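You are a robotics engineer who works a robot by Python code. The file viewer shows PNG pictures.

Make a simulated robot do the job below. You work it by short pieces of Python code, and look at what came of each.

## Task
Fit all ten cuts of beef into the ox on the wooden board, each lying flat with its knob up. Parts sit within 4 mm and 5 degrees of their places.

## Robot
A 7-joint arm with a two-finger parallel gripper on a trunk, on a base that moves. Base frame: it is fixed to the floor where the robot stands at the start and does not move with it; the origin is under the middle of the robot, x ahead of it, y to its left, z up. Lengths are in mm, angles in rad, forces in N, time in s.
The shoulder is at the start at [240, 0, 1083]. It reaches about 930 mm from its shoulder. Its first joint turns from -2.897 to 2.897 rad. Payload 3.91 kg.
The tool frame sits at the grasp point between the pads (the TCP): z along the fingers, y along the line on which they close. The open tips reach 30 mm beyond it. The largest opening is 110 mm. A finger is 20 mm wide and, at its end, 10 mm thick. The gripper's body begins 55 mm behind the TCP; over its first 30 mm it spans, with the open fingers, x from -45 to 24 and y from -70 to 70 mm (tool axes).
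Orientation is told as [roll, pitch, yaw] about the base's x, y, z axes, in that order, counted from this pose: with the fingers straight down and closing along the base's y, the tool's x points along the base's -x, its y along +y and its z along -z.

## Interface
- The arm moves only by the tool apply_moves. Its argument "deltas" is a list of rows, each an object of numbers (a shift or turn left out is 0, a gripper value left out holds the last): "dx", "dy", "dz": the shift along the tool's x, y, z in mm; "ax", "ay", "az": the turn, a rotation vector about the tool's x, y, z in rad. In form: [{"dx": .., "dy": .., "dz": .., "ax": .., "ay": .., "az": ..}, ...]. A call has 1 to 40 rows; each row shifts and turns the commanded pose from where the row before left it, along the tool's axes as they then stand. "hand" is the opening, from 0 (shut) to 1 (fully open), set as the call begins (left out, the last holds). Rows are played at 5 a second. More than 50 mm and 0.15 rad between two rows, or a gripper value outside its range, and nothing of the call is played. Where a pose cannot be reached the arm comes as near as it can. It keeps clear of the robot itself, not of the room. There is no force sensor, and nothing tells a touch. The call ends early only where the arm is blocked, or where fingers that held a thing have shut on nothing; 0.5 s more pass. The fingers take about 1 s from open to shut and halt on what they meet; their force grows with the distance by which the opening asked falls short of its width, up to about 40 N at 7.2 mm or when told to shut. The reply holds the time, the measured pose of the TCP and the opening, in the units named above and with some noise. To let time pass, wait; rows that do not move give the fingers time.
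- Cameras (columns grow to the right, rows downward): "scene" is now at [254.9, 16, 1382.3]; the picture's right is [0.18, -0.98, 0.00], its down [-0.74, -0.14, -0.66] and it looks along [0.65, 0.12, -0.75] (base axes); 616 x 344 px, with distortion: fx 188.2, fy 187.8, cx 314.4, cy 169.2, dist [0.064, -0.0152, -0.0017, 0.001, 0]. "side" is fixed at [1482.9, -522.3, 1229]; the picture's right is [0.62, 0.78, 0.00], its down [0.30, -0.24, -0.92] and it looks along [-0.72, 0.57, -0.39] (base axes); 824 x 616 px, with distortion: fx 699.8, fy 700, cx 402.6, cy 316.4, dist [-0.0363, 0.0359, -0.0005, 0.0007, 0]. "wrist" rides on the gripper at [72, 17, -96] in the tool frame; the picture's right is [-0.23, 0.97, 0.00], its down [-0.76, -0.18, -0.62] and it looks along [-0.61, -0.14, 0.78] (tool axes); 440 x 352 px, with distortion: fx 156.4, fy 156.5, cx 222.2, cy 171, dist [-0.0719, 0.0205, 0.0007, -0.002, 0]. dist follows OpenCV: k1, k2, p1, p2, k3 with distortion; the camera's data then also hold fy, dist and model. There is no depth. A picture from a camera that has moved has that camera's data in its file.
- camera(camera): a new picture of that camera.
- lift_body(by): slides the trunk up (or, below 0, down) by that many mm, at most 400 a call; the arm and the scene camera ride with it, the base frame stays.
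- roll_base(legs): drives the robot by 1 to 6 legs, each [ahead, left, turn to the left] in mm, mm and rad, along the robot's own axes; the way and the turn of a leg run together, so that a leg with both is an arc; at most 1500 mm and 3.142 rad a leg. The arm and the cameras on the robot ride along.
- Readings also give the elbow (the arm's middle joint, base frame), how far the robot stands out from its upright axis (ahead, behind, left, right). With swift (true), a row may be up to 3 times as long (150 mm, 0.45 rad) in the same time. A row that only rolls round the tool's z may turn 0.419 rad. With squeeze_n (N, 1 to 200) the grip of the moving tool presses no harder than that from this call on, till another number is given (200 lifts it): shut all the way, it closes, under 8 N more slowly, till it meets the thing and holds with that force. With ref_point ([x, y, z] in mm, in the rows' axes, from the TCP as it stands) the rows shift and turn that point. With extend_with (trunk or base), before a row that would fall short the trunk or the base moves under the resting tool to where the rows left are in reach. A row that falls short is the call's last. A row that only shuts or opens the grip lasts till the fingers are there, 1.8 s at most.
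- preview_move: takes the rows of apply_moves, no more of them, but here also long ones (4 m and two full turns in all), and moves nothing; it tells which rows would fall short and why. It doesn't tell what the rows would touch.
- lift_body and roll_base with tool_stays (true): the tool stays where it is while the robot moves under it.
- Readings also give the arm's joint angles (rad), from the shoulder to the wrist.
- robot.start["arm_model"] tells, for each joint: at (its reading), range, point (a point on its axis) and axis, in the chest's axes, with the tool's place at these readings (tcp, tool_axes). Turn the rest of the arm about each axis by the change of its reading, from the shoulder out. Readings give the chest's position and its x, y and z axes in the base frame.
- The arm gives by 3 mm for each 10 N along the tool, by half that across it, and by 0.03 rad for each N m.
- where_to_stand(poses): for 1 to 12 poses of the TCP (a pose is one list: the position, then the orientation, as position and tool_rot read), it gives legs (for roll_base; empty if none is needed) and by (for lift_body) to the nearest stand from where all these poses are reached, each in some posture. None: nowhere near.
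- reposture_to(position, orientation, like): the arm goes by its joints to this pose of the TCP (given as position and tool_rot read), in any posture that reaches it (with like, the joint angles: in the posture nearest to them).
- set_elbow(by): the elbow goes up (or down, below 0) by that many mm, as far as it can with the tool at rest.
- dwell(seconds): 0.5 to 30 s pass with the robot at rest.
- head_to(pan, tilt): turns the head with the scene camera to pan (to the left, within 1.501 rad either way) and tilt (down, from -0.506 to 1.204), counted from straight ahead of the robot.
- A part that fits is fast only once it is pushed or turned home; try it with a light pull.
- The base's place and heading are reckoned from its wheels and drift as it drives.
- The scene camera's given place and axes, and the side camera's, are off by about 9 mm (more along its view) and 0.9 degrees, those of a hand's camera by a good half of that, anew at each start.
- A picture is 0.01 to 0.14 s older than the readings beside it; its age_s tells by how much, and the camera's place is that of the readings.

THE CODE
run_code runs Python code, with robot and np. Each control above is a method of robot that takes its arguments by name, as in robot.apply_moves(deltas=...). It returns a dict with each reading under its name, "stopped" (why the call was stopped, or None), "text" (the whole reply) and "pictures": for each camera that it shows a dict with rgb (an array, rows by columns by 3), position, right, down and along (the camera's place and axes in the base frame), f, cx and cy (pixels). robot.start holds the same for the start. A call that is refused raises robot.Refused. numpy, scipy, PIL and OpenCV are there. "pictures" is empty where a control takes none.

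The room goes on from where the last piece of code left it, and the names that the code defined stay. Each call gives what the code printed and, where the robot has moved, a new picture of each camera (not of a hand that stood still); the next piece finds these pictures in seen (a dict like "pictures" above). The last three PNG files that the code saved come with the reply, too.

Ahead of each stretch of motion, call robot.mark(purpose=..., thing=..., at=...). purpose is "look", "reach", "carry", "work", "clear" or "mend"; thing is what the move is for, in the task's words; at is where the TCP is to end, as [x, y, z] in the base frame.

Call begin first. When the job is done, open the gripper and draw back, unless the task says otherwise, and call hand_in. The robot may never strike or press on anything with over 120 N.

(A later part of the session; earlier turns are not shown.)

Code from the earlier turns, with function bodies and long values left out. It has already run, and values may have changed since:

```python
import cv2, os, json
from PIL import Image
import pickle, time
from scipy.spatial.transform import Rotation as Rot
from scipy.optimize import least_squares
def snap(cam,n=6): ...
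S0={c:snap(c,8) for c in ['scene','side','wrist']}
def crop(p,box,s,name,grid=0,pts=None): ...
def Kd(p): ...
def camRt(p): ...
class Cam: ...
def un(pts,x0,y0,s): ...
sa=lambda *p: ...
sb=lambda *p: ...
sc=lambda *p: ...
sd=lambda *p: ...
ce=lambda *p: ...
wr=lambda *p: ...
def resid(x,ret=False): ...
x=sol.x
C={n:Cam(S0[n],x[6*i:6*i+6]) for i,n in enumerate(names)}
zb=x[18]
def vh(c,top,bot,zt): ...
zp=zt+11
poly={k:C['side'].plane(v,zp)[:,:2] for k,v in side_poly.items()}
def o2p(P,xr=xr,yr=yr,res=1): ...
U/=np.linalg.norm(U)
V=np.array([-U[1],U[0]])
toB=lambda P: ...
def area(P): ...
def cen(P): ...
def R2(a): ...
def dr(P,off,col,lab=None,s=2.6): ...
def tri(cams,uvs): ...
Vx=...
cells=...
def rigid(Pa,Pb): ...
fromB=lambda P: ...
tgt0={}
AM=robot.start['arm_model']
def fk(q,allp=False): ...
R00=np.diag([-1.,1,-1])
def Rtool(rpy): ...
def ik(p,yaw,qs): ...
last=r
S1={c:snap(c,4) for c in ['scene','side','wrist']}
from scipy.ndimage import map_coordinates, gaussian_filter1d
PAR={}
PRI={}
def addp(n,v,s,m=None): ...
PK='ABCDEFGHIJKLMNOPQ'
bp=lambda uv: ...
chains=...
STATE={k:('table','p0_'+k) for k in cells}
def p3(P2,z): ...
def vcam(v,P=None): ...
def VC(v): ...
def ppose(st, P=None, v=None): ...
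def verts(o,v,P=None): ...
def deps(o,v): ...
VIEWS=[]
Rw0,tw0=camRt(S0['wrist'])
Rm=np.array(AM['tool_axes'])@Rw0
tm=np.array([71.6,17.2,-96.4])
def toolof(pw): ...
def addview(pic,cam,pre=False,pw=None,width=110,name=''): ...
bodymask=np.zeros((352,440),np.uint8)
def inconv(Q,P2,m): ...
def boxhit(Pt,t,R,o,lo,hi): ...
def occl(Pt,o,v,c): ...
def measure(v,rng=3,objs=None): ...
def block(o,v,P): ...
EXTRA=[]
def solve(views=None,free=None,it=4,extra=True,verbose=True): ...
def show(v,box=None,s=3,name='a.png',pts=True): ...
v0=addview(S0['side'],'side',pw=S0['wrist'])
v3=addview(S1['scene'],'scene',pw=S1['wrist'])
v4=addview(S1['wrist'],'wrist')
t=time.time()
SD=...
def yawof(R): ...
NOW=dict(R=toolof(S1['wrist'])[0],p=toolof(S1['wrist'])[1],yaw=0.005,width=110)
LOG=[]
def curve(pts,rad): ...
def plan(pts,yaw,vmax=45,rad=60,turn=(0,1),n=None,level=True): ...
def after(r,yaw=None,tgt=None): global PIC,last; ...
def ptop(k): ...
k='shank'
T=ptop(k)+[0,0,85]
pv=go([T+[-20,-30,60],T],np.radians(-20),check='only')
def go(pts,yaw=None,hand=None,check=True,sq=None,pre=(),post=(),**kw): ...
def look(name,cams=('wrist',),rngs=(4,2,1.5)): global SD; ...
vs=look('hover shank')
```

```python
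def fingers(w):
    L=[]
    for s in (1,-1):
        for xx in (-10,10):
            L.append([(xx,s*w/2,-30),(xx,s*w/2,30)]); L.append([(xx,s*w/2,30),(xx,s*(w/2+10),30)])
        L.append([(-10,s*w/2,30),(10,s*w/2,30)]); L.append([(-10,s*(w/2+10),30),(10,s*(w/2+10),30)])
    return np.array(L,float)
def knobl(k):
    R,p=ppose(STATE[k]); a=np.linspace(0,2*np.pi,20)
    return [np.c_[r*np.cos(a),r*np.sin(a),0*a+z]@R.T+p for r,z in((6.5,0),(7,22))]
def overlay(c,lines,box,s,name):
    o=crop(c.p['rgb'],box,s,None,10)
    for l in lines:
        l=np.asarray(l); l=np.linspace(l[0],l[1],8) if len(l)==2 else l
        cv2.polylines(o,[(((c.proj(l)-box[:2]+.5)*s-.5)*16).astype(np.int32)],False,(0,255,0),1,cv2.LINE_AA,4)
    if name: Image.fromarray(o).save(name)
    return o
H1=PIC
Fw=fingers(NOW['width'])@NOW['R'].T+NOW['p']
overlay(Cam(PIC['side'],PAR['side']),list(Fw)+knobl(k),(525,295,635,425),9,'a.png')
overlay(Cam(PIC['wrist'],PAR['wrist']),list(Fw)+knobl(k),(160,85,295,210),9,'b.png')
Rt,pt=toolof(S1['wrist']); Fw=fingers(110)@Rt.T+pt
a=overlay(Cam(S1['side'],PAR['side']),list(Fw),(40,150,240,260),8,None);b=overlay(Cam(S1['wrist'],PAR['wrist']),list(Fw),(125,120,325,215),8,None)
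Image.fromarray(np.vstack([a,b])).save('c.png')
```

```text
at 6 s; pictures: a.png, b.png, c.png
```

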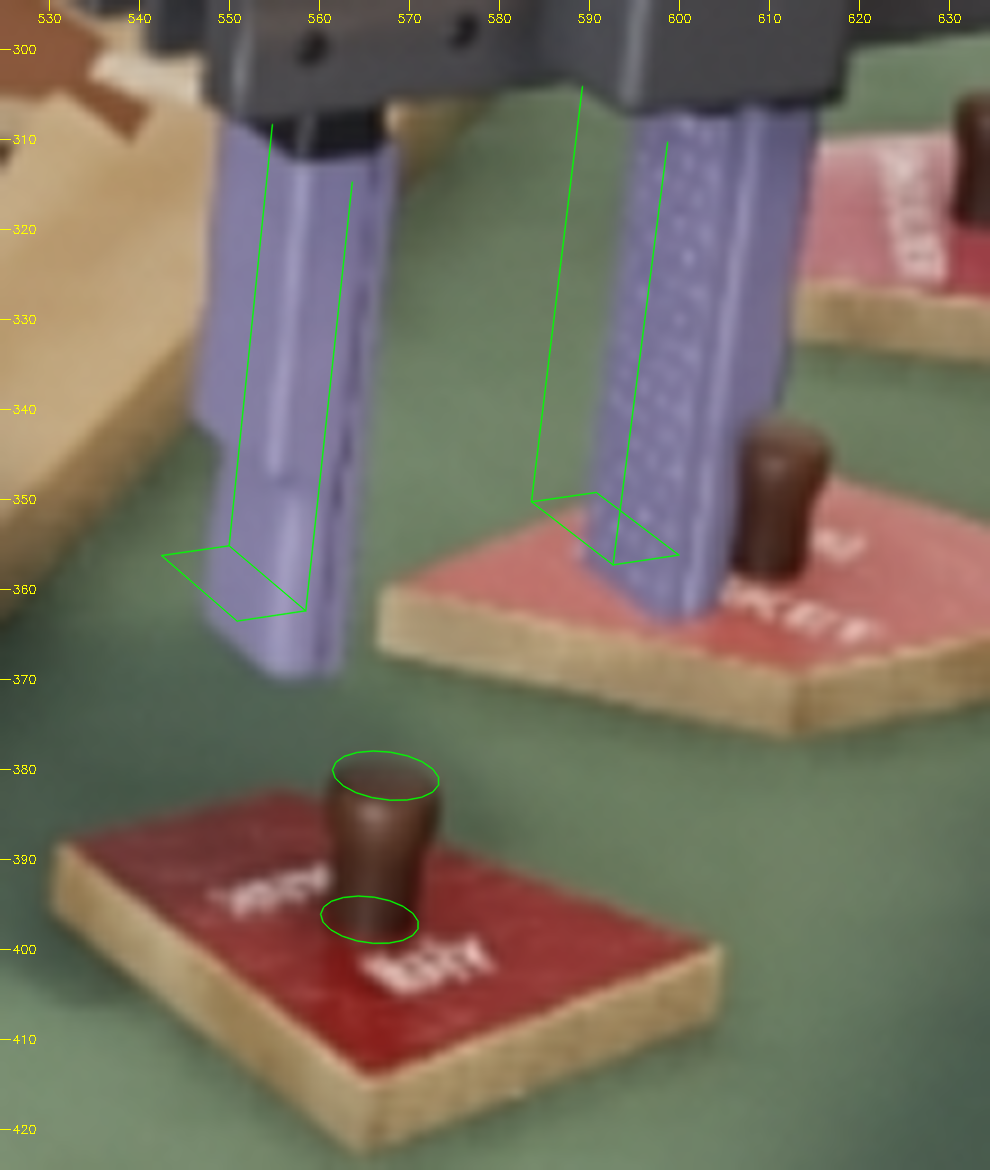

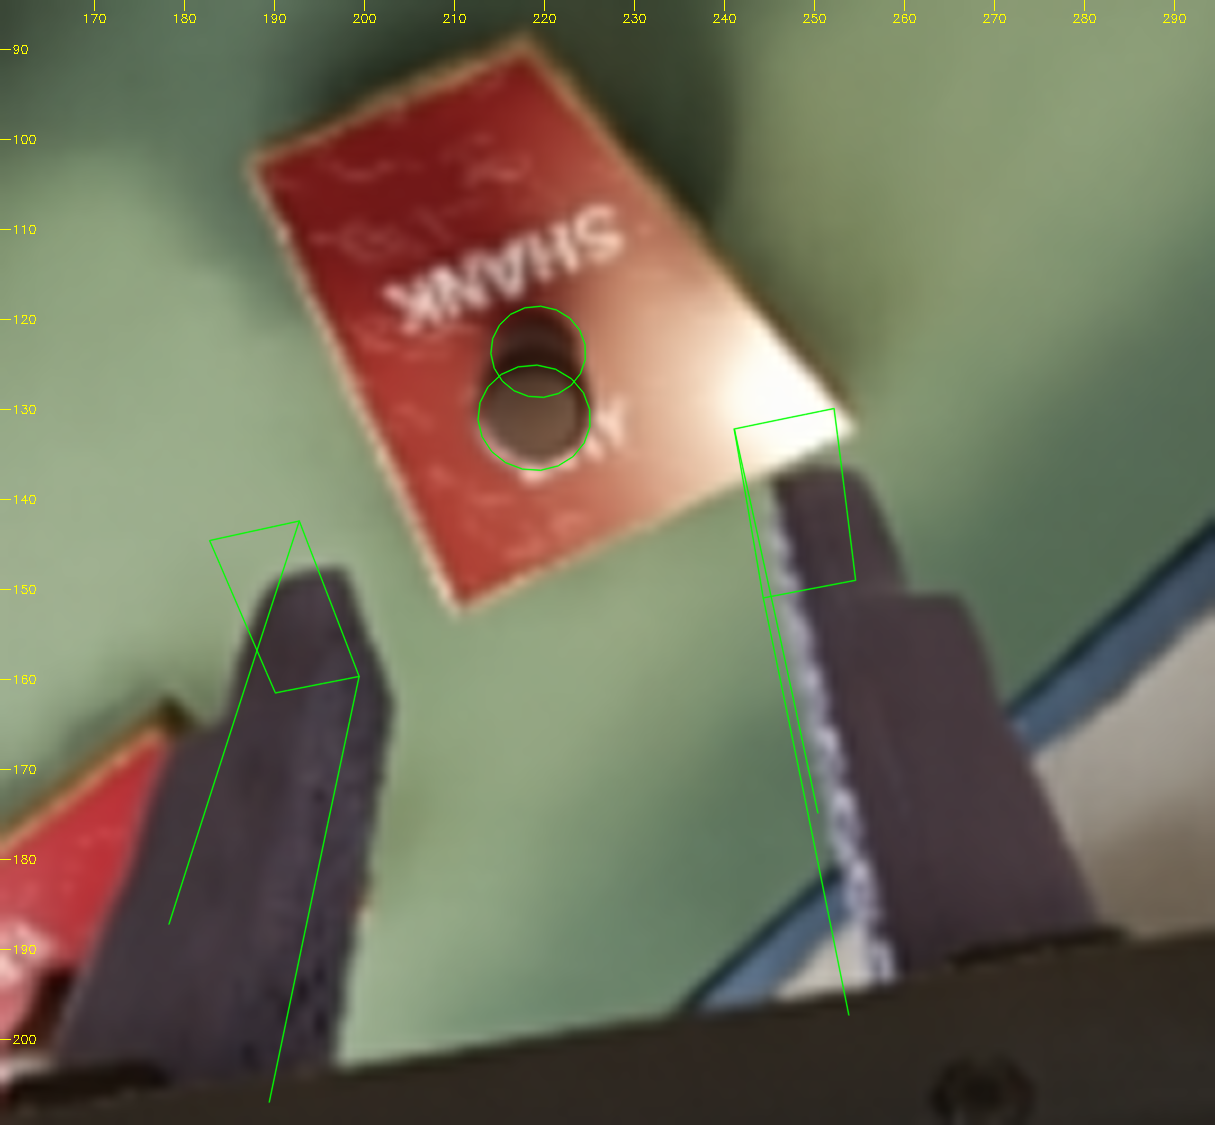

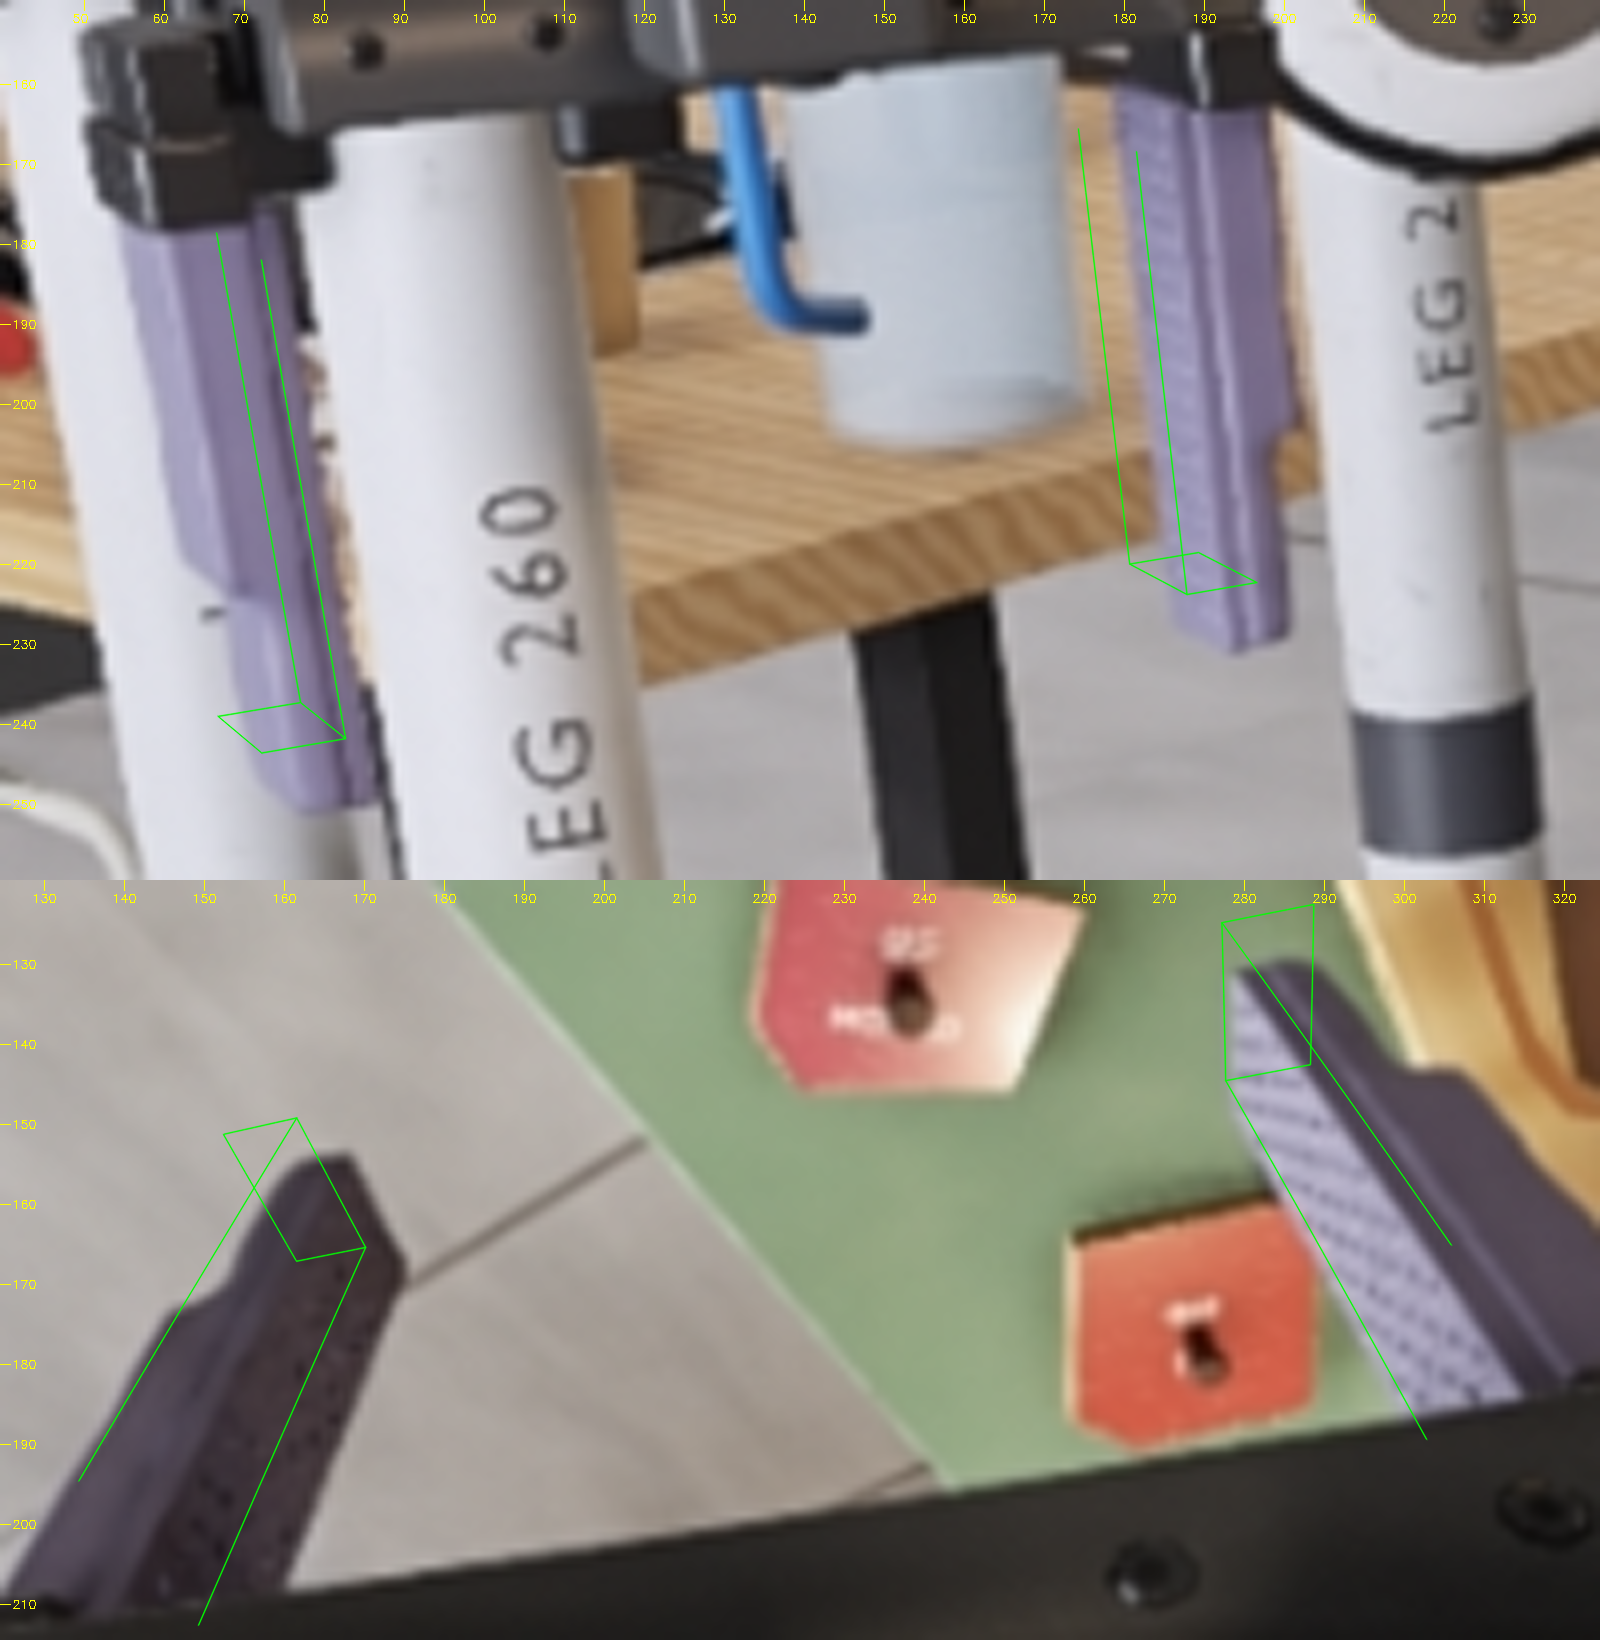

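```python
addp('tip',[9,0,30],[1,.5,.4])
def addtips(pic,cam,pw,w,L,noise=None):
    Rt,pt=toolof(pw); sx=np.array([l[0] for l in L]); sy=np.array([l[1] for l in L]); uv=np.array([l[2] for l in L])
    def f(P):
        h,dy,z=P['tip']; X=np.c_[sx*h,sy*(w/2+dy),0*sx+z]@Rt.T+pt
        if noise: X=X+P[noise][:3]
        return ((Cam(pic,P[cam]).proj(X)-uv)/.6).ravel()
    EXTRA.append((['tip',cam]+([noise] if noise else []),f)); return f
u1=lambda *p:un(p,125,120,8);u2=lambda *p:un(p,160,85,9);u3=lambda *p:un(p,525,295,9);u4=lambda *p:un(p,40,150,8)
fs=[addtips(S1['wrist'],'wrist',S1['wrist'],110,[(1,1,u1(1228,88)),(-1,1,u1(1230,223)),(1,-1,u1(352,272)),(-1,-1,u1(409,385))]),
addtips(H1['wrist'],'wrist',H1['wrist'],46,[(1,-1,u2(344,565)),(-1,-1,u2(395,700)),(1,1,u2(762,472))]),
addtips(H1['side'],'side',H1['wrist'],46,[(-1,1,u3(662,622)),(1,1,u3(582,563)),(-1,-1,u3(342,675))],'n5'),
addtips(S1['side'],'side',S1['wrist'],110,[(-1,1,u4(1228,657)),(1,1,u4(1172,628)),(-1,-1,u4(383,803))],'n4')]
SD=solve(it=4)
for n in ['side','scene','wrist','roll','Z','tip','n4','n5']: print(n,PAR[n],SD[n])
for f in fs: print(f(PAR).round(1))
print(ptop(k))
Fw=fingers(NOW['width'])@NOW['R'].T+NOW['p']
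a=overlay(Cam(PIC['side'],PAR['side']),list(Fw)+knobl(k),(525,300,635,425),7,None)
b=overlay(Cam(PIC['wrist'],PAR['wrist']),list(Fw)+knobl(k),(160,85,295,210),7,None)
Image.fromarray(np.hstack([a,b])).save('a.png')
```

```text
n 420 med 0.16 >3: 0.00
side [-1.6127 -2.7436 -1.0653 -0.0008 -0.0009 -0.0075] [1.7269 0.7064 0.9178 0.0006 0.002  0.0007]
scene [ 5.4137  7.9355 -1.5158 -0.0026  0.0137 -0.004 ] [1.1791 1.3003 1.0301 0.0019 0.0019 0.0019]
wrist [ -0.66     1.0946 -13.0196   0.0079  -0.0024  -0.0032] [0.2735 0.451  0.5328 0.002  0.0013 0.0015]
roll [-1.0222 -0.0654  0.0015] [0.8351 1.3481 0.0017]
Z [820.1836  19.4568   7.6867  10.743 ] [0.5571 1.2056 0.1824 1.2018]
tip [ 9.3853  0.4224 30.0698] [0.2287 0.1842 0.3964]
n4 [ 0.0815  0.1212 -0.2292  0.0006  0.0003 -0.0002] [0.289  0.2883 0.2664 0.001  0.0012 0.0011]
n5 [ 0.3783 -0.1712  0.2987 -0.0025  0.      0.0005] [0.2911 0.2905 0.268  0.0013 0.0013 0.0012]
[ 0.1 -0.1  0.2  0.3 -0.2 -0.9  0.  -0.7]
[ 0.1 -0.9 -0.  -0.8  0.4  0.3]
[-1.1  0.4 -0.6  0.1 -0.1 -0.6]
[-0.4 -0.8 -0.1 -1.  -0.4  0.1]
[1018.4      96.1611  811.4698]
at 6 s; pictures: a.png
```

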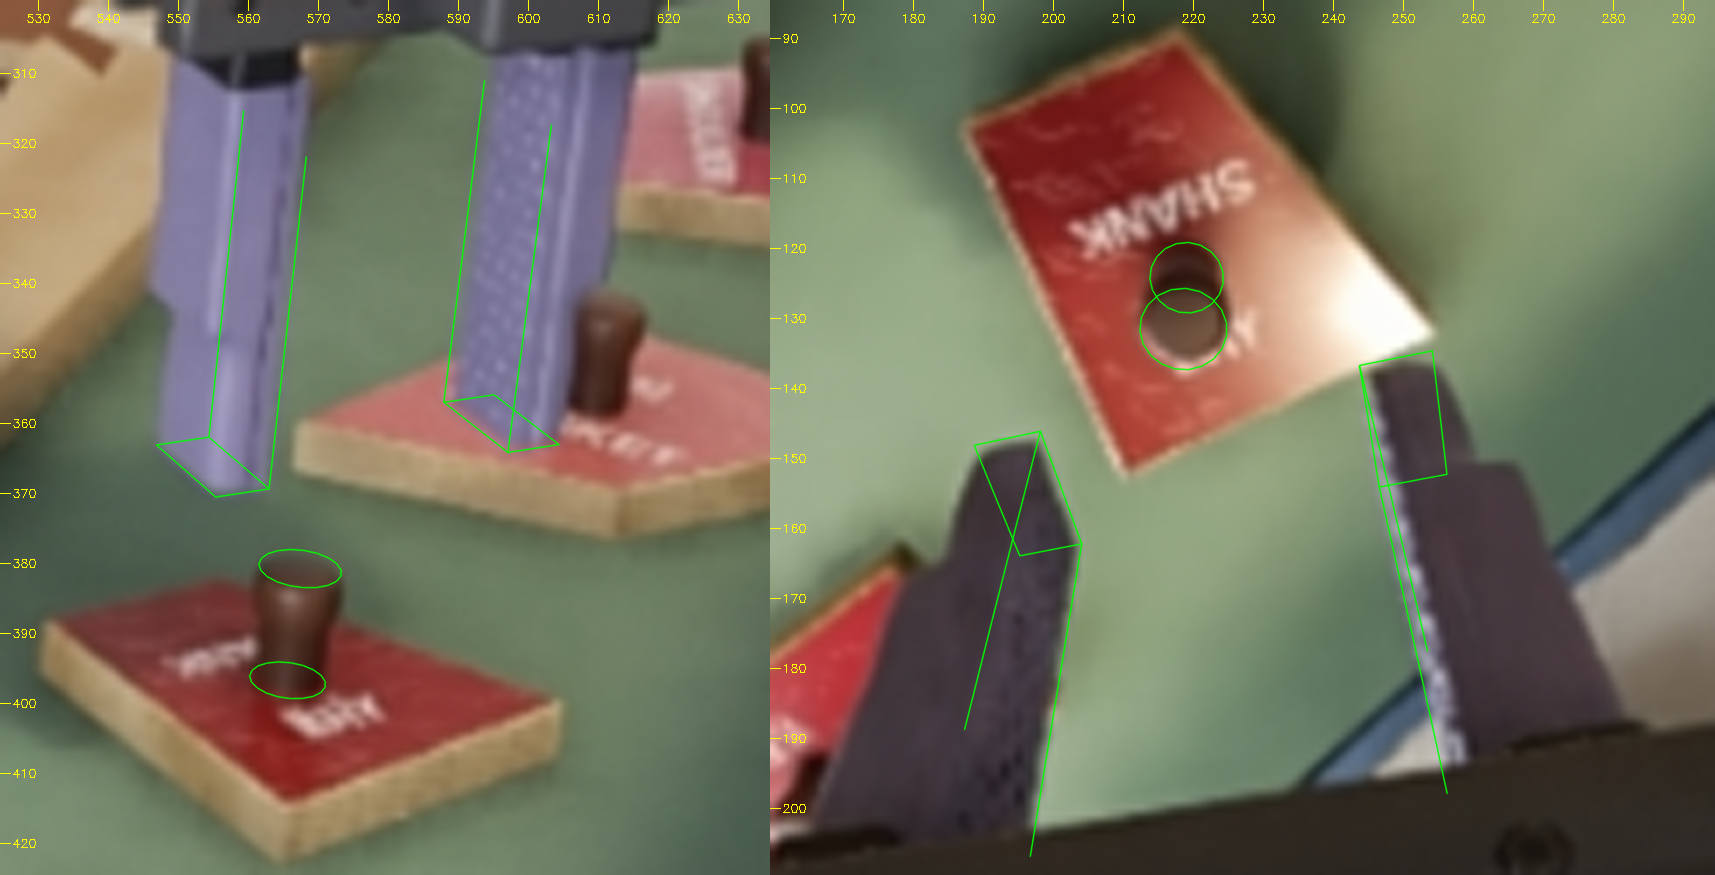

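```python
PRI['wrist'][1][:]=[5,5,12,.007,.007,.007]
SD=solve(it=3); print(PAR['wrist'],PAR['Z'],ptop(k))
G=ptop(k)+[0,0,34]
robot.mark(purpose='reach',thing='shank cut of beef',at=list(G))
go([G+[0,0,22],G],np.radians(-20),vmax=16,rad=20)
vs=look('at shank'); print(ptop(k))
def closeup(k,name='a.png'):
    Fw=fingers(NOW['width'])@NOW['R'].T+NOW['p']; cs=Cam(PIC['side'],PAR['side']); u=cs.proj(NOW['p']-[0,0,30]).astype(int)
    u=np.clip(u,[60,65],[824-60,616-60])
    a=overlay(cs,list(Fw)+knobl(k),(u[0]-60,u[1]-65,u[0]+60,u[1]+60),6,None)
    b=overlay(Cam(PIC['wrist'],PAR['wrist']),list(Fw)+knobl(k),(150,80,300,205),6,None)
    Image.fromarray(np.hstack([a,b])).save(name)
closeup(k)
```

```text
n 420 med 0.17 >3: 0.00
[ -0.6666   1.2325 -13.1401   0.0084  -0.0024  -0.0032] [820.2687  19.46     7.6864  10.7413] [1018.3704   96.1947  811.55  ]
5 rows
stopped: None | t 7.4 read [1018.6, 95.7, 846.6] [0.003, 0.001, -0.349] w 45.7 
  by cam [1017.63   95.78  846.24] [ 0.0032  0.     -0.3534] err (array([-0.74, -0.42,  0.69]), np.float64(-0.0043)) 
  q [0.435, 1.676, -1.763, 1.55, -1.461, 1.379, -1.693] elbow [824.4, -205.9, 1114.9] chest z 1084.0
n 442 med 0.17 >3: 0.00
n 444 med 0.19 >3: 0.00
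n 442 med 0.18 >3: 0.00
wrist [ -0.7575   1.392  -13.3707   0.0091  -0.0017  -0.0037] [0.2678 0.4413 0.513  0.0019 0.0012 0.0014]
Z [819.8853  19.4679   7.6878  10.7368] [0.5356 1.2055 0.1822 1.2017]
n6 [-0.058  -0.3213  0.353  -0.0006 -0.0004  0.0019] [0.2444 0.2347 0.2134 0.001  0.0012 0.001 ]
[1018.3708   96.6529  811.1542]
at 7 s; pictures: scene, wrist, side, a.png
```

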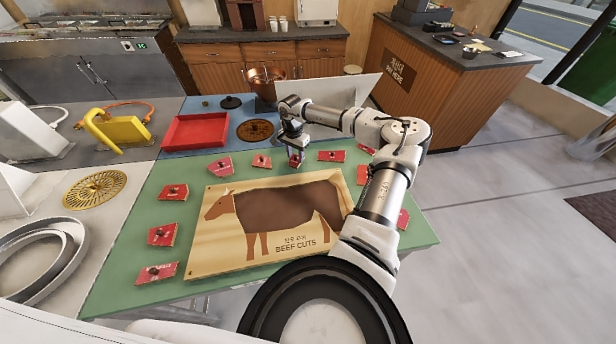

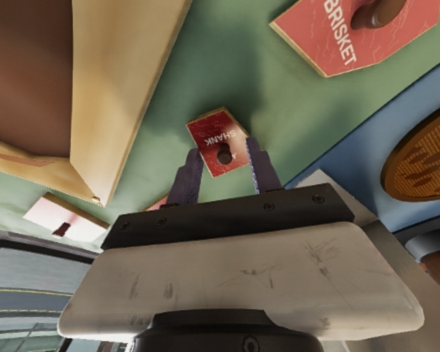

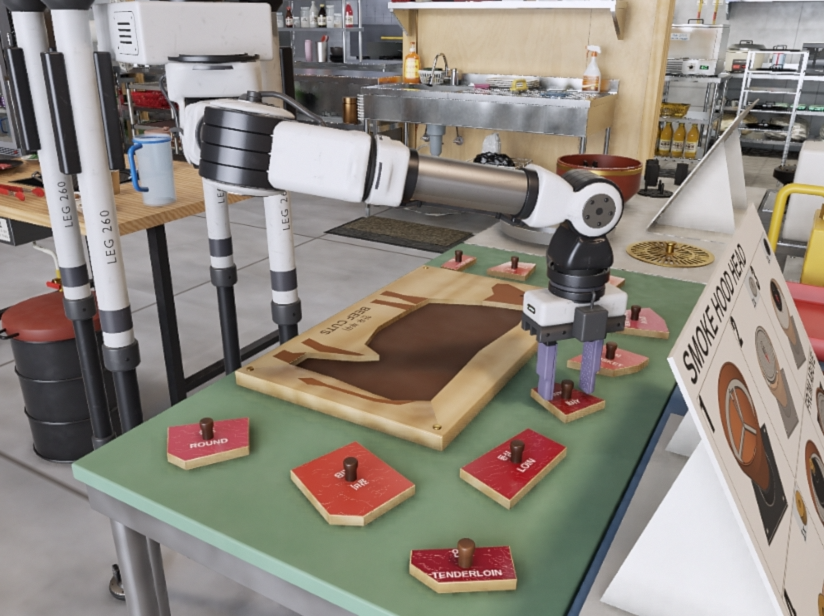

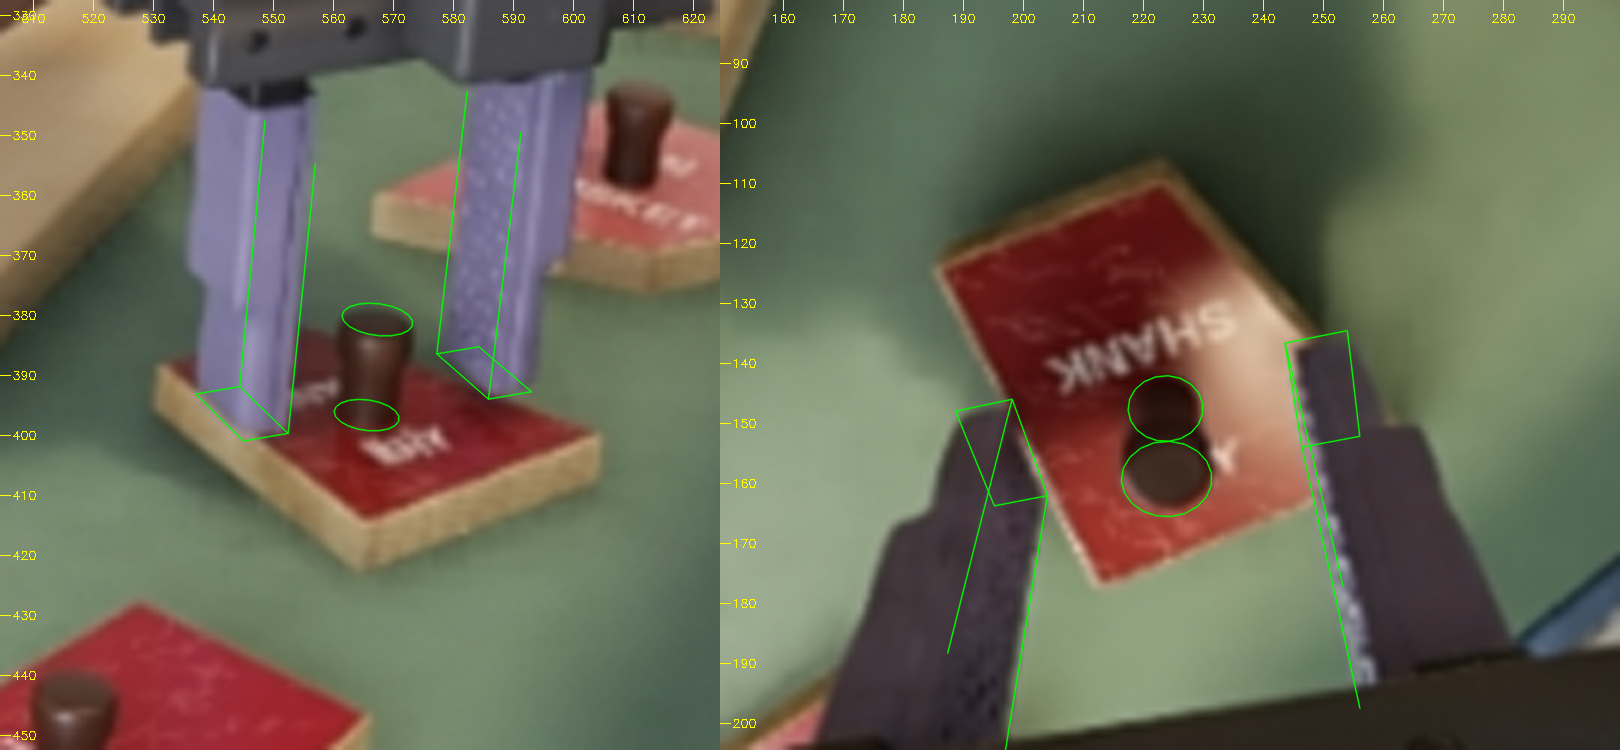

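```python
r=robot.apply_moves(deltas=[{}],hand=0,squeeze_n=22); after(r)
def newpose(k,kind,val,sig):
    n='p%d_%s'%(len(VIEWS),k); addp(n,val,sig); STATE[k]=(kind,n); return n
newpose(k,'table',PAR[STATE[k][1]],[3,3,.05])
vs=look('grip shank',('wrist','side'),(2,1.5)); print(PAR[STATE[k][1]],PAR['p0_'+k]); closeup(k)
sub={'Cc':['Cd','dc'],'ca':['cb','ba'],'hf':['hg','gf'],'Lg':['Lf','fg'],'gD':['gh','hD']}
own={}
for o,cs in list(cells.items())+[('pocket',PK)]:
    for i in range(len(cs)):
        e=cs[i]+cs[(i+1)%len(cs)]
        for s_ in sub.get(e,[e]): own.setdefault(''.join(sorted(s_)),[]).append((o,i))
print([ (a,b) for a,b in own.items() if len(b)!=2])
def shape(k,p): return PAR['sh_'+k].reshape(-1,2)@R2(p[2]).T+p[:2]
def gaps(poses):
    W={k:shape(k,p) for k,p in poses.items()}; W['pocket']=PAR['pocket'].reshape(-1,2); out={}
    for s_,((o1,i1),(o2,i2)) in own.items():
        if o1 not in W or o2 not in W: continue
        a,b=W[o1][i1],W[o1][(i1+1)%len(W[o1])]; c,d=W[o2][i2],W[o2][(i2+1)%len(W[o2])]
        L=np.linalg.norm(b-a); e=(b-a)/L; n=np.array([e[1],-e[0]])*np.sign(area(W[o1]))
        tc,td=(c-a)@e,(d-a)@e; lo,hi=max(0,min(tc,td)),min(L,max(tc,td)); t=lo+(hi-lo)*np.array([.05,.95])
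        out[(s_,o1,o2)]=(c-a)@n+(t-tc)/(td-tc)*((d-c)@n)
    return out
def tiling(pr=True):
    global NOM,GP
    ks=list(cells); a0=np.arctan2(U[1],U[0]); x0=np.r_[np.concatenate([[*(tgt0[k][0]+[-5,-2]),a0] for k in ks]),3,2]
    def f(x):
        g=gaps({k:x[3*i:3*i+3] for i,k in enumerate(ks)}); return np.concatenate([v-x[31 if kk[2]=='pocket' else 30] for kk,v in g.items()])
    s=least_squares(f,x0,loss='soft_l1',f_scale=.4,x_scale='jac'); NOM={k:s.x[3*i:3*i+3] for i,k in enumerate(ks)}; GP=s.x[30:]
    print('painted gaps',GP,'rms',np.sqrt((s.fun**2).mean()))
    if pr:
        for kk,v in gaps(NOM).items(): print(kk,v.round(1))
tiling()
```

```text
stopped: None | t 9.4 read [1018.9, 93.9, 845.8] [0.003, 0.001, -0.349] w 13.7 
  by cam [1018.53   94.5   844.92] [ 0.0027 -0.001  -0.3501] err None 
  q [0.436, 1.676, -1.763, 1.55, -1.461, 1.381, -1.695] elbow [824.2, -206.6, 1115.2] chest z 1083.9
n 562 med 0.17 >3: 0.00
n 570 med 0.17 >3: 0.00
wrist [ -0.7304   1.4386 -13.5753   0.0092  -0.0019  -0.0038] [0.2617 0.4211 0.4943 0.0017 0.0012 0.0013]
Z [819.7322  19.4855   7.7049  10.7269] [0.5222 1.2047 0.1546 1.2015]
n7 [-0.1789  0.0054  0.5353 -0.0008  0.0005 -0.0008] [0.2314 0.2779 0.2061 0.001  0.0012 0.001 ]
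[1018.3321   95.6485   -1.7947] [1018.472    96.7706   -1.7976]
[]
painted gaps [2.2773 1.2019] rms 0.6144506042665088
('Gg', 'round', 'rump') [2.3 2.4]
('GH', 'round', 'pocket') [1.3 1.2]
('HK', 'round', 'shank') [2.6 2.4]
('KL', 'round', 'pocket') [1.1 0.9]
('Lf', 'round', 'brisket') [2.4 2.7]
('fg', 'round', 'tender') [2.1 2.6]
('NO', 'rib', 'pocket') [1.3 1.6]
('Ob', 'rib', 'shoulder') [2.4 2.2]
('bc', 'rib', 'loin') [3.  2.4]
('ce', 'rib', 'tender') [2.2 2.3]
('Ne', 'rib', 'brisket') [2.3 2.4]
('IJ', 'shank', 'pocket') [1.2 1.6]
('JK', 'shank', 'pocket') [1.3 1.3]
('HI', 'shank', 'pocket') [1.4 1.3]
('BC', 'loin', 'pocket') [1.3 2.1]
('Cd', 'loin', 'strip') [2.3 2.2]
('cd', 'loin', 'tender') [2. 2.]
('ab', 'loin', 'shoulder') [2.2 2.3]
('Ba', 'loin', 'neck') [2.2 1.6]
('dh', 'tender', 'strip') [2.1 2.5]
('gh', 'tender', 'rump') [2.  1.1]
('ef', 'tender', 'brisket') [2.5 2.1]
('LM', 'brisket', 'pocket') [1.  1.1]
('MN', 'brisket', 'pocket') [1.3 1.3]
('PQ', 'shoulder', 'pocket') [4.2 0.9]
('Qa', 'shoulder', 'neck') [0.1 2.7]
('OP', 'shoulder', 'pocket') [1.1 1.1]
('Dh', 'rump', 'strip') [1.2 3.2]
('DE', 'rump', 'pocket') [1.2 1.3]
('EF', 'rump', 'pocket') [2.2 0.8]
('FG', 'rump', 'pocket') [ 0.8 -0.1]
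('AQ', 'neck', 'pocket') [1.1 0.3]
('AB', 'neck', 'pocket') [0.5 1.3]
('CD', 'strip', 'pocket') [0.7 1.7]
at 9 s; pictures: scene, wrist, side, a.png
```

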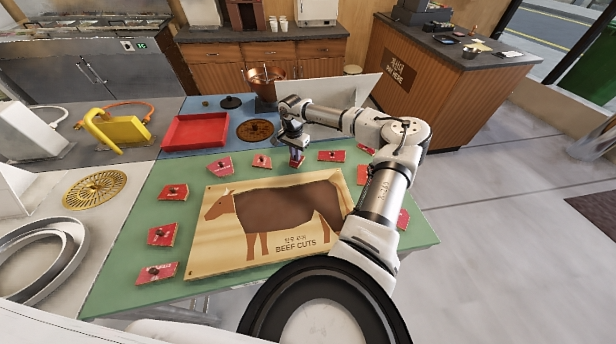

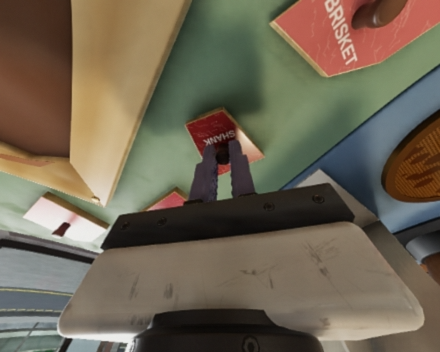

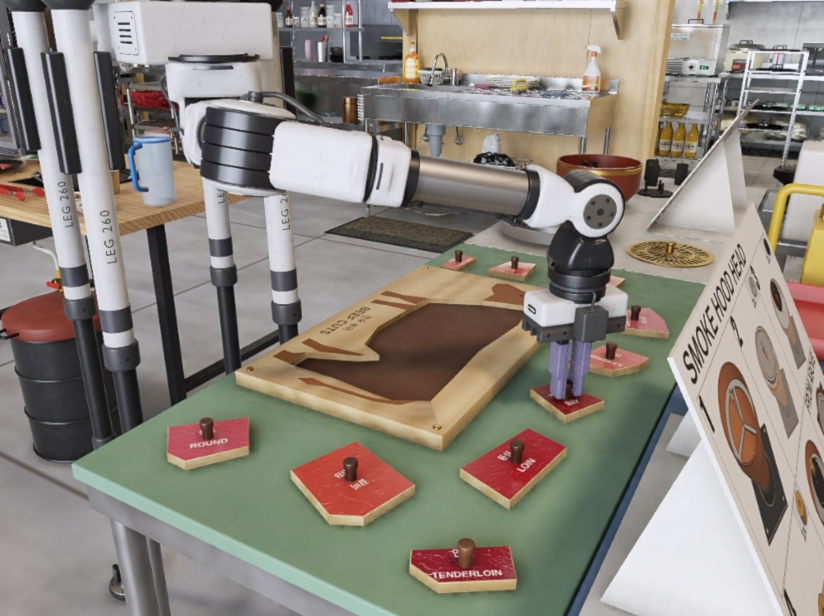

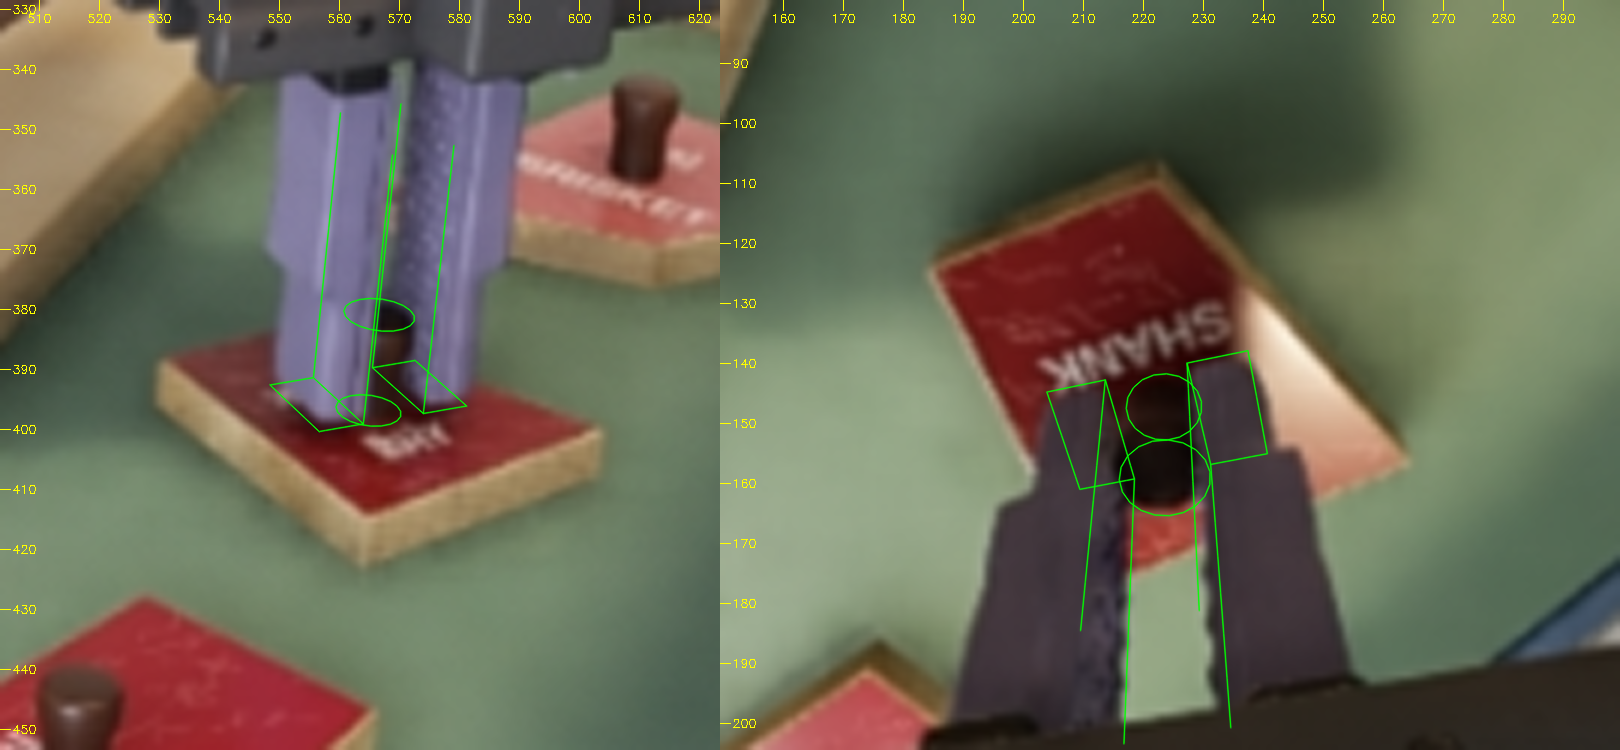

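```python
for n in PAR:
    if n[0]=='n' and n[1:].isdigit(): PRI[n][1][:]=[.55,.55,.55,.002,.002,.002]
def addview(pic,cam,pre=False,pw=None,width=110,name=''):
    R,t=camRt(pic); v=dict(pic=pic,cam=cam,R=R,t=t,pre=pre,state=dict(STATE),meas={},width=width,name=name,tool=toolof(pw if pw is not None else pic))
    if cam!='side':
        v['noise']='n%d'%len(VIEWS); addp(v['noise'],np.zeros(6),[.55,.55,.55,.002,.002,.002])
    VIEWS.append(v); return v
SD=solve(it=3)
def profile(v,o,i,lo=.2,hi=.8,ds=np.arange(-4,4.01,.5)):
    c=VC(v); X=verts(o,v); a,b=X[i],X[(i+1)%len(X)]; e=(b-a)/np.linalg.norm(b-a); n=np.array([e[1],-e[0],0])*np.sign(area(X[:,:2]))
    Pt=a+np.linspace(lo,hi,60)[:,None,None]*(b-a)+ds[None,:,None]*n; uv=c.proj(Pt)
    return (c.t-a)@n,np.stack([map_coordinates(v['pic']['img'][...,j],[uv[...,1],uv[...,0]],order=3).mean(0) for j in range(3)],1)
for v,o,i,lo,hi in [(VIEWS[6],'shank',3,.1,.4),(VIEWS[6],'shank',3,.7,.9),(VIEWS[5],'brisket',3,.2,.8),(VIEWS[6],'brisket',3,.2,.8),(VIEWS[0],'tender',1,.2,.8),(VIEWS[0],'loin',0,.1,.4)]:
    f,p=profile(v,o,i,lo,hi); print(o,i,round(f)); print(p.T.round(0).astype(int))
    wood=np.array([222,195,150.]); A=np.c_[p[0]-p[-1],wood-p[-1]]; co=np.linalg.lstsq(A,(p-p[-1]).T,rcond=None)[0]; print('red ends',co[0].sum()*.5-4.25,'rim',co[1].sum()*.5)
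```

```text
n 570 med 0.16 >3: 0.00
shank 3 -51
[[154 153 151 148 144 141 144 154 170 183 183 166 142 122 111 105 103]
 [ 51  50  50  49  49  53  64  87 116 143 156 151 136 122 114 111 109]
 [ 43  42  41  40  40  43  53  73 101 126 137 130 114 100  92  89  88]]
red ends -0.37198592788842033 rim 1.3823939697389582
shank 3 -51
[[ 95  95  94  92  89  87  92 105 122 132 126 112 100  95  93  94  95]
 [ 23  23  23  22  22  25  37  60  89 110 116 111 107 106 107 109 111]
 [ 22  22  22  20  18  19  29  49  74  92  96  90  85  84  86  88  89]]
red ends 0.06345374400271897 rim 0.415772524494198
brisket 3 -26
[[209 211 212 211 209 205 202 207 216 207 173 136 116 111 111 112 114]
 [114 114 115 115 115 115 121 139 164 173 156 132 122 123 126 129 131]
 [ 99  99 100 100  98  96  99 113 133 139 119  95  85  87  90  93  94]]
red ends 0.05926462897081919 rim 0.9555423675060293
brisket 3 -36
[[199 200 201 201 200 196 192 196 206 192 150 116 104 103 104 105 106]
 [104 105 106 106 106 106 109 126 154 161 137 117 113 117 119 121 122]
 [ 90  90  91  91  90  88  89 101 124 126 101  81  78  82  85  86  87]]
red ends 0.12128912801782832 rim 0.6691027345389298
tender 1 -103
[[156 155 155 155 156 152 150 158 171 166 138 111 100  97  97  98  98]
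 [ 38  37  38  40  45  48  57  81 113 129 120 107 105 108 110 112 113]
 [ 52  51  51  53  55  54  56  72  96 106  93  79  77  80  83  85  86]]
red ends -0.005040008933214324 rim 0.6059724475188064
loin 0 -391
[[180 179 177 174 170 166 164 162 161 157 151 144 137 132 129 128 127]
 [ 71  71  72  74  76  81  90 101 114 124 131 135 138 140 141 143 144]
 [ 75  75  75  75  75  77  82  90  99 105 109 111 112 112 113 114 115]]
red ends -0.013297141263665324 rim 0.15452082416539353
at 9 s; pictures: none, as the robot has not moved
```

```python
def truetool(v,P=None):
    P=P or PAR; Rt,pt=v['tool']; d=P[v['noise']]; Q=Rot.from_rotvec(d[3:]).as_matrix(); c=v['t']+v['R']@P['wrist'][:3]
    return Q@Rt,c+d[:3]+Q@(pt-c)
def inhand(v,k,P=None):
    Rt,pt=truetool(v,P); R,p=ppose(v['state'][k],P); return Rt.T@R,Rt.T@(p-pt)
def lastw(): return [v for v in VIEWS if v['cam']=='wrist'][-1]
def sync():
    R,p=truetool(lastw()); y=yawof(R); y+=2*np.pi*np.round((NOW['yaw']-y)/2/np.pi); NOW.update(R=R,p=p,yaw=y)
def look(name,cams=('wrist',),rngs=(4,2,1.5),new=(),link=None):
    global SD
    vs=[addview(PIC[c],c,pw=PIC['wrist'],width=NOW['width'],name=name) for c in cams]
    if link: link(vs[0])
    fr=[v['noise'] for v in vs if v.get('noise')]+list(new)
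    for rng in rngs:
        for v in vs:
            if v['cam']=='side':
                v['pts']={}; ob=[k for k in STATE if STATE[k][1] in new]
                if ob: measure(v,min(rng,3),ob)
            else: measure(v,rng)
        solve(vs,fr,it=2,verbose=False)
    SD=solve(it=2); sync()
    print('  Z',PAR['Z'].round(2),'noise',PAR[vs[0]['noise']].round(3),'tool',NOW['p'].round(2),'err',None if LOG[-1][2] is None else (NOW['p']-LOG[-1][2]).round(2))
    return vs
def wrap(a): return (a+np.pi)%(2*np.pi)-np.pi
def report(k):
    kind,n=STATE[k]; p=PAR[n]; d=p[:2]-NOM[k][:2]; Z=PAR['Z']
    s='%s: du %.2f dv %.2f dth %.2f deg (sd %s)'%(k,d@U,d@V,np.degrees(wrap(p[2]-NOM[k][2])),SD[n][:3].round(3))
    if kind=='free': s+=' above floor %.2f tilt deg %s (sd %s)'%(p[3]-(Z[0]-Z[2]+Z[3]),np.degrees(p[4:6]).round(1),np.degrees(SD[n][4:6]).round(1))
    print(s)
def placed(): return {k:PAR[n][:3] for k,(kind,n) in STATE.items() if kind!='table'}
def showgaps(k):
    for kk,v in gaps(placed()).items():
        if k in kk[1:]: print('   ',kk,(v-(.7 if kk[2]=='pocket' else 1.4)).round(1))
def lookheld(k,loose=1,rngs=(4,2,1.5)):
    pv=lastw(); Rh,ph=inhand(pv,k); R=NOW['R']@Rh; p=NOW['p']+NOW['R']@ph
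    th=np.arctan2(R[1,0],R[0,0]); tv=Rot.from_matrix(R@Rot.from_rotvec([0,0,-th]).as_matrix()).as_rotvec()
    new=[newpose(k,'free',[p[0],p[1],th,p[2],tv[0],tv[1]],[10,10,.2,10,.2,.2])]
    def link(v):
        def f(P):
            R1,p1=inhand(pv,k,P); R2_,p2=inhand(v,k,P); g=np.array([0,0,16.])
            return np.r_[((p2+R2_@g)-(p1+R1@g))/[.25,.15,.25],Rot.from_matrix(R2_@R1.T).as_rotvec()/[.01,.02,.015]]/loose
        EXTRA.append((['Z','wrist',pv['noise'],v['noise'],pv['state'][k][1],v['state'][k][1]],f))
    vs=look('held '+k,('wrist','side'),rngs,new,link); tiling(False); report(k); showgaps(k); print('  in hand',inhand(vs[0],k)[1].round(2),'before',inhand(pv,k)[1].round(2))
    duo(vs,k); return vs
def duo(vs,k):
    show(vs[0],(90,30,360,215),5,'a.png'); u=VC(vs[1]).proj(ptop(k)).astype(int); u=np.clip(u,[90,60],[824-90,616-50]); show(vs[1],(u[0]-90,u[1]-60,u[0]+90,u[1]+50),7,'b.png')
def toolfor(k,du,dv,h,yawnear=None,dth=0):
    # TCP and yaw that put the held piece at its place + (du,dv), h above the pocket floor
    Rh,ph=inhand(lastw(),k); R=Rtool([0,0,0])@Rh; y=NOM[k][2]+dth-np.arctan2(R[1,0],R[0,0]); yn=NOW['yaw'] if yawnear is None else yawnear; y=yn+wrap(y-yn); Z=PAR['Z']
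    return np.r_[NOM[k][:2]+du*U+dv*V,Z[0]-Z[2]+Z[3]+h]-Rtool([0,0,y])@ph,y
sync(); tiling(False)
T,y=toolfor(k,-3,14,14,np.radians(14)); print(T,np.degrees(y))
robot.mark(purpose='carry',thing='shank cut of beef',at=list(toolfor(k,0,0,0,y)[0]))
go([np.r_[NOW['p'][:2],905],np.r_[T[:2],905],T],y,rad=35,vmax=40,turn=(.15,.9))
vs=lookheld(k)
```

```text
painted gaps [2.2754 1.1974] rms 0.6186288271914825
[788.2381 -89.9923 871.6096] 13.290514227376903
13 rows
stopped: stopped in row 5: the held thing left the tool; the commanded pose is now the measured one | t 11.2 read [962.5, 51.6, 906.9] [0.002, -0.001, -0.196] w 0.0 
  by cam [963.21  50.97 907.34] [ 0.0063 -0.0006 -0.1975] err (array([174.97, 140.96,  35.73]), np.float64(-0.4295)) 
  q [0.634, 1.773, -1.658, 1.824, -1.395, 1.433, -1.772] elbow [795.3, -267.4, 1153.0] chest z 1083.9
n 598 med 0.16 >3: 0.00
  Z [819.78  19.46   7.69  10.74] noise [-0.563  0.274 -0.301 -0.     0.002  0.002] tool [962.46  51.42 906.86] err [174.22 141.41  35.25]
painted gaps [2.2683 1.2044] rms 0.6262594314696515
shank: du -70.82 dv 229.11 dth -25.67 deg (sd [0.454 0.683 0.022]) above floor 49.35 tilt deg [ 0.2 -2.6] (sd [0.6 0.7])
    ('IJ', 'shank', 'pocket') [244.9 181.6]
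    ('JK', 'shank', 'pocket') [  6.8 -67.1]
    ('HI', 'shank', 'pocket') [147.3 107.8]
  in hand [-0.86  1.   34.69] before [ 0.12  0.84 34.88]
at 11 s; pictures: scene, wrist, side, a.png, b.png
```

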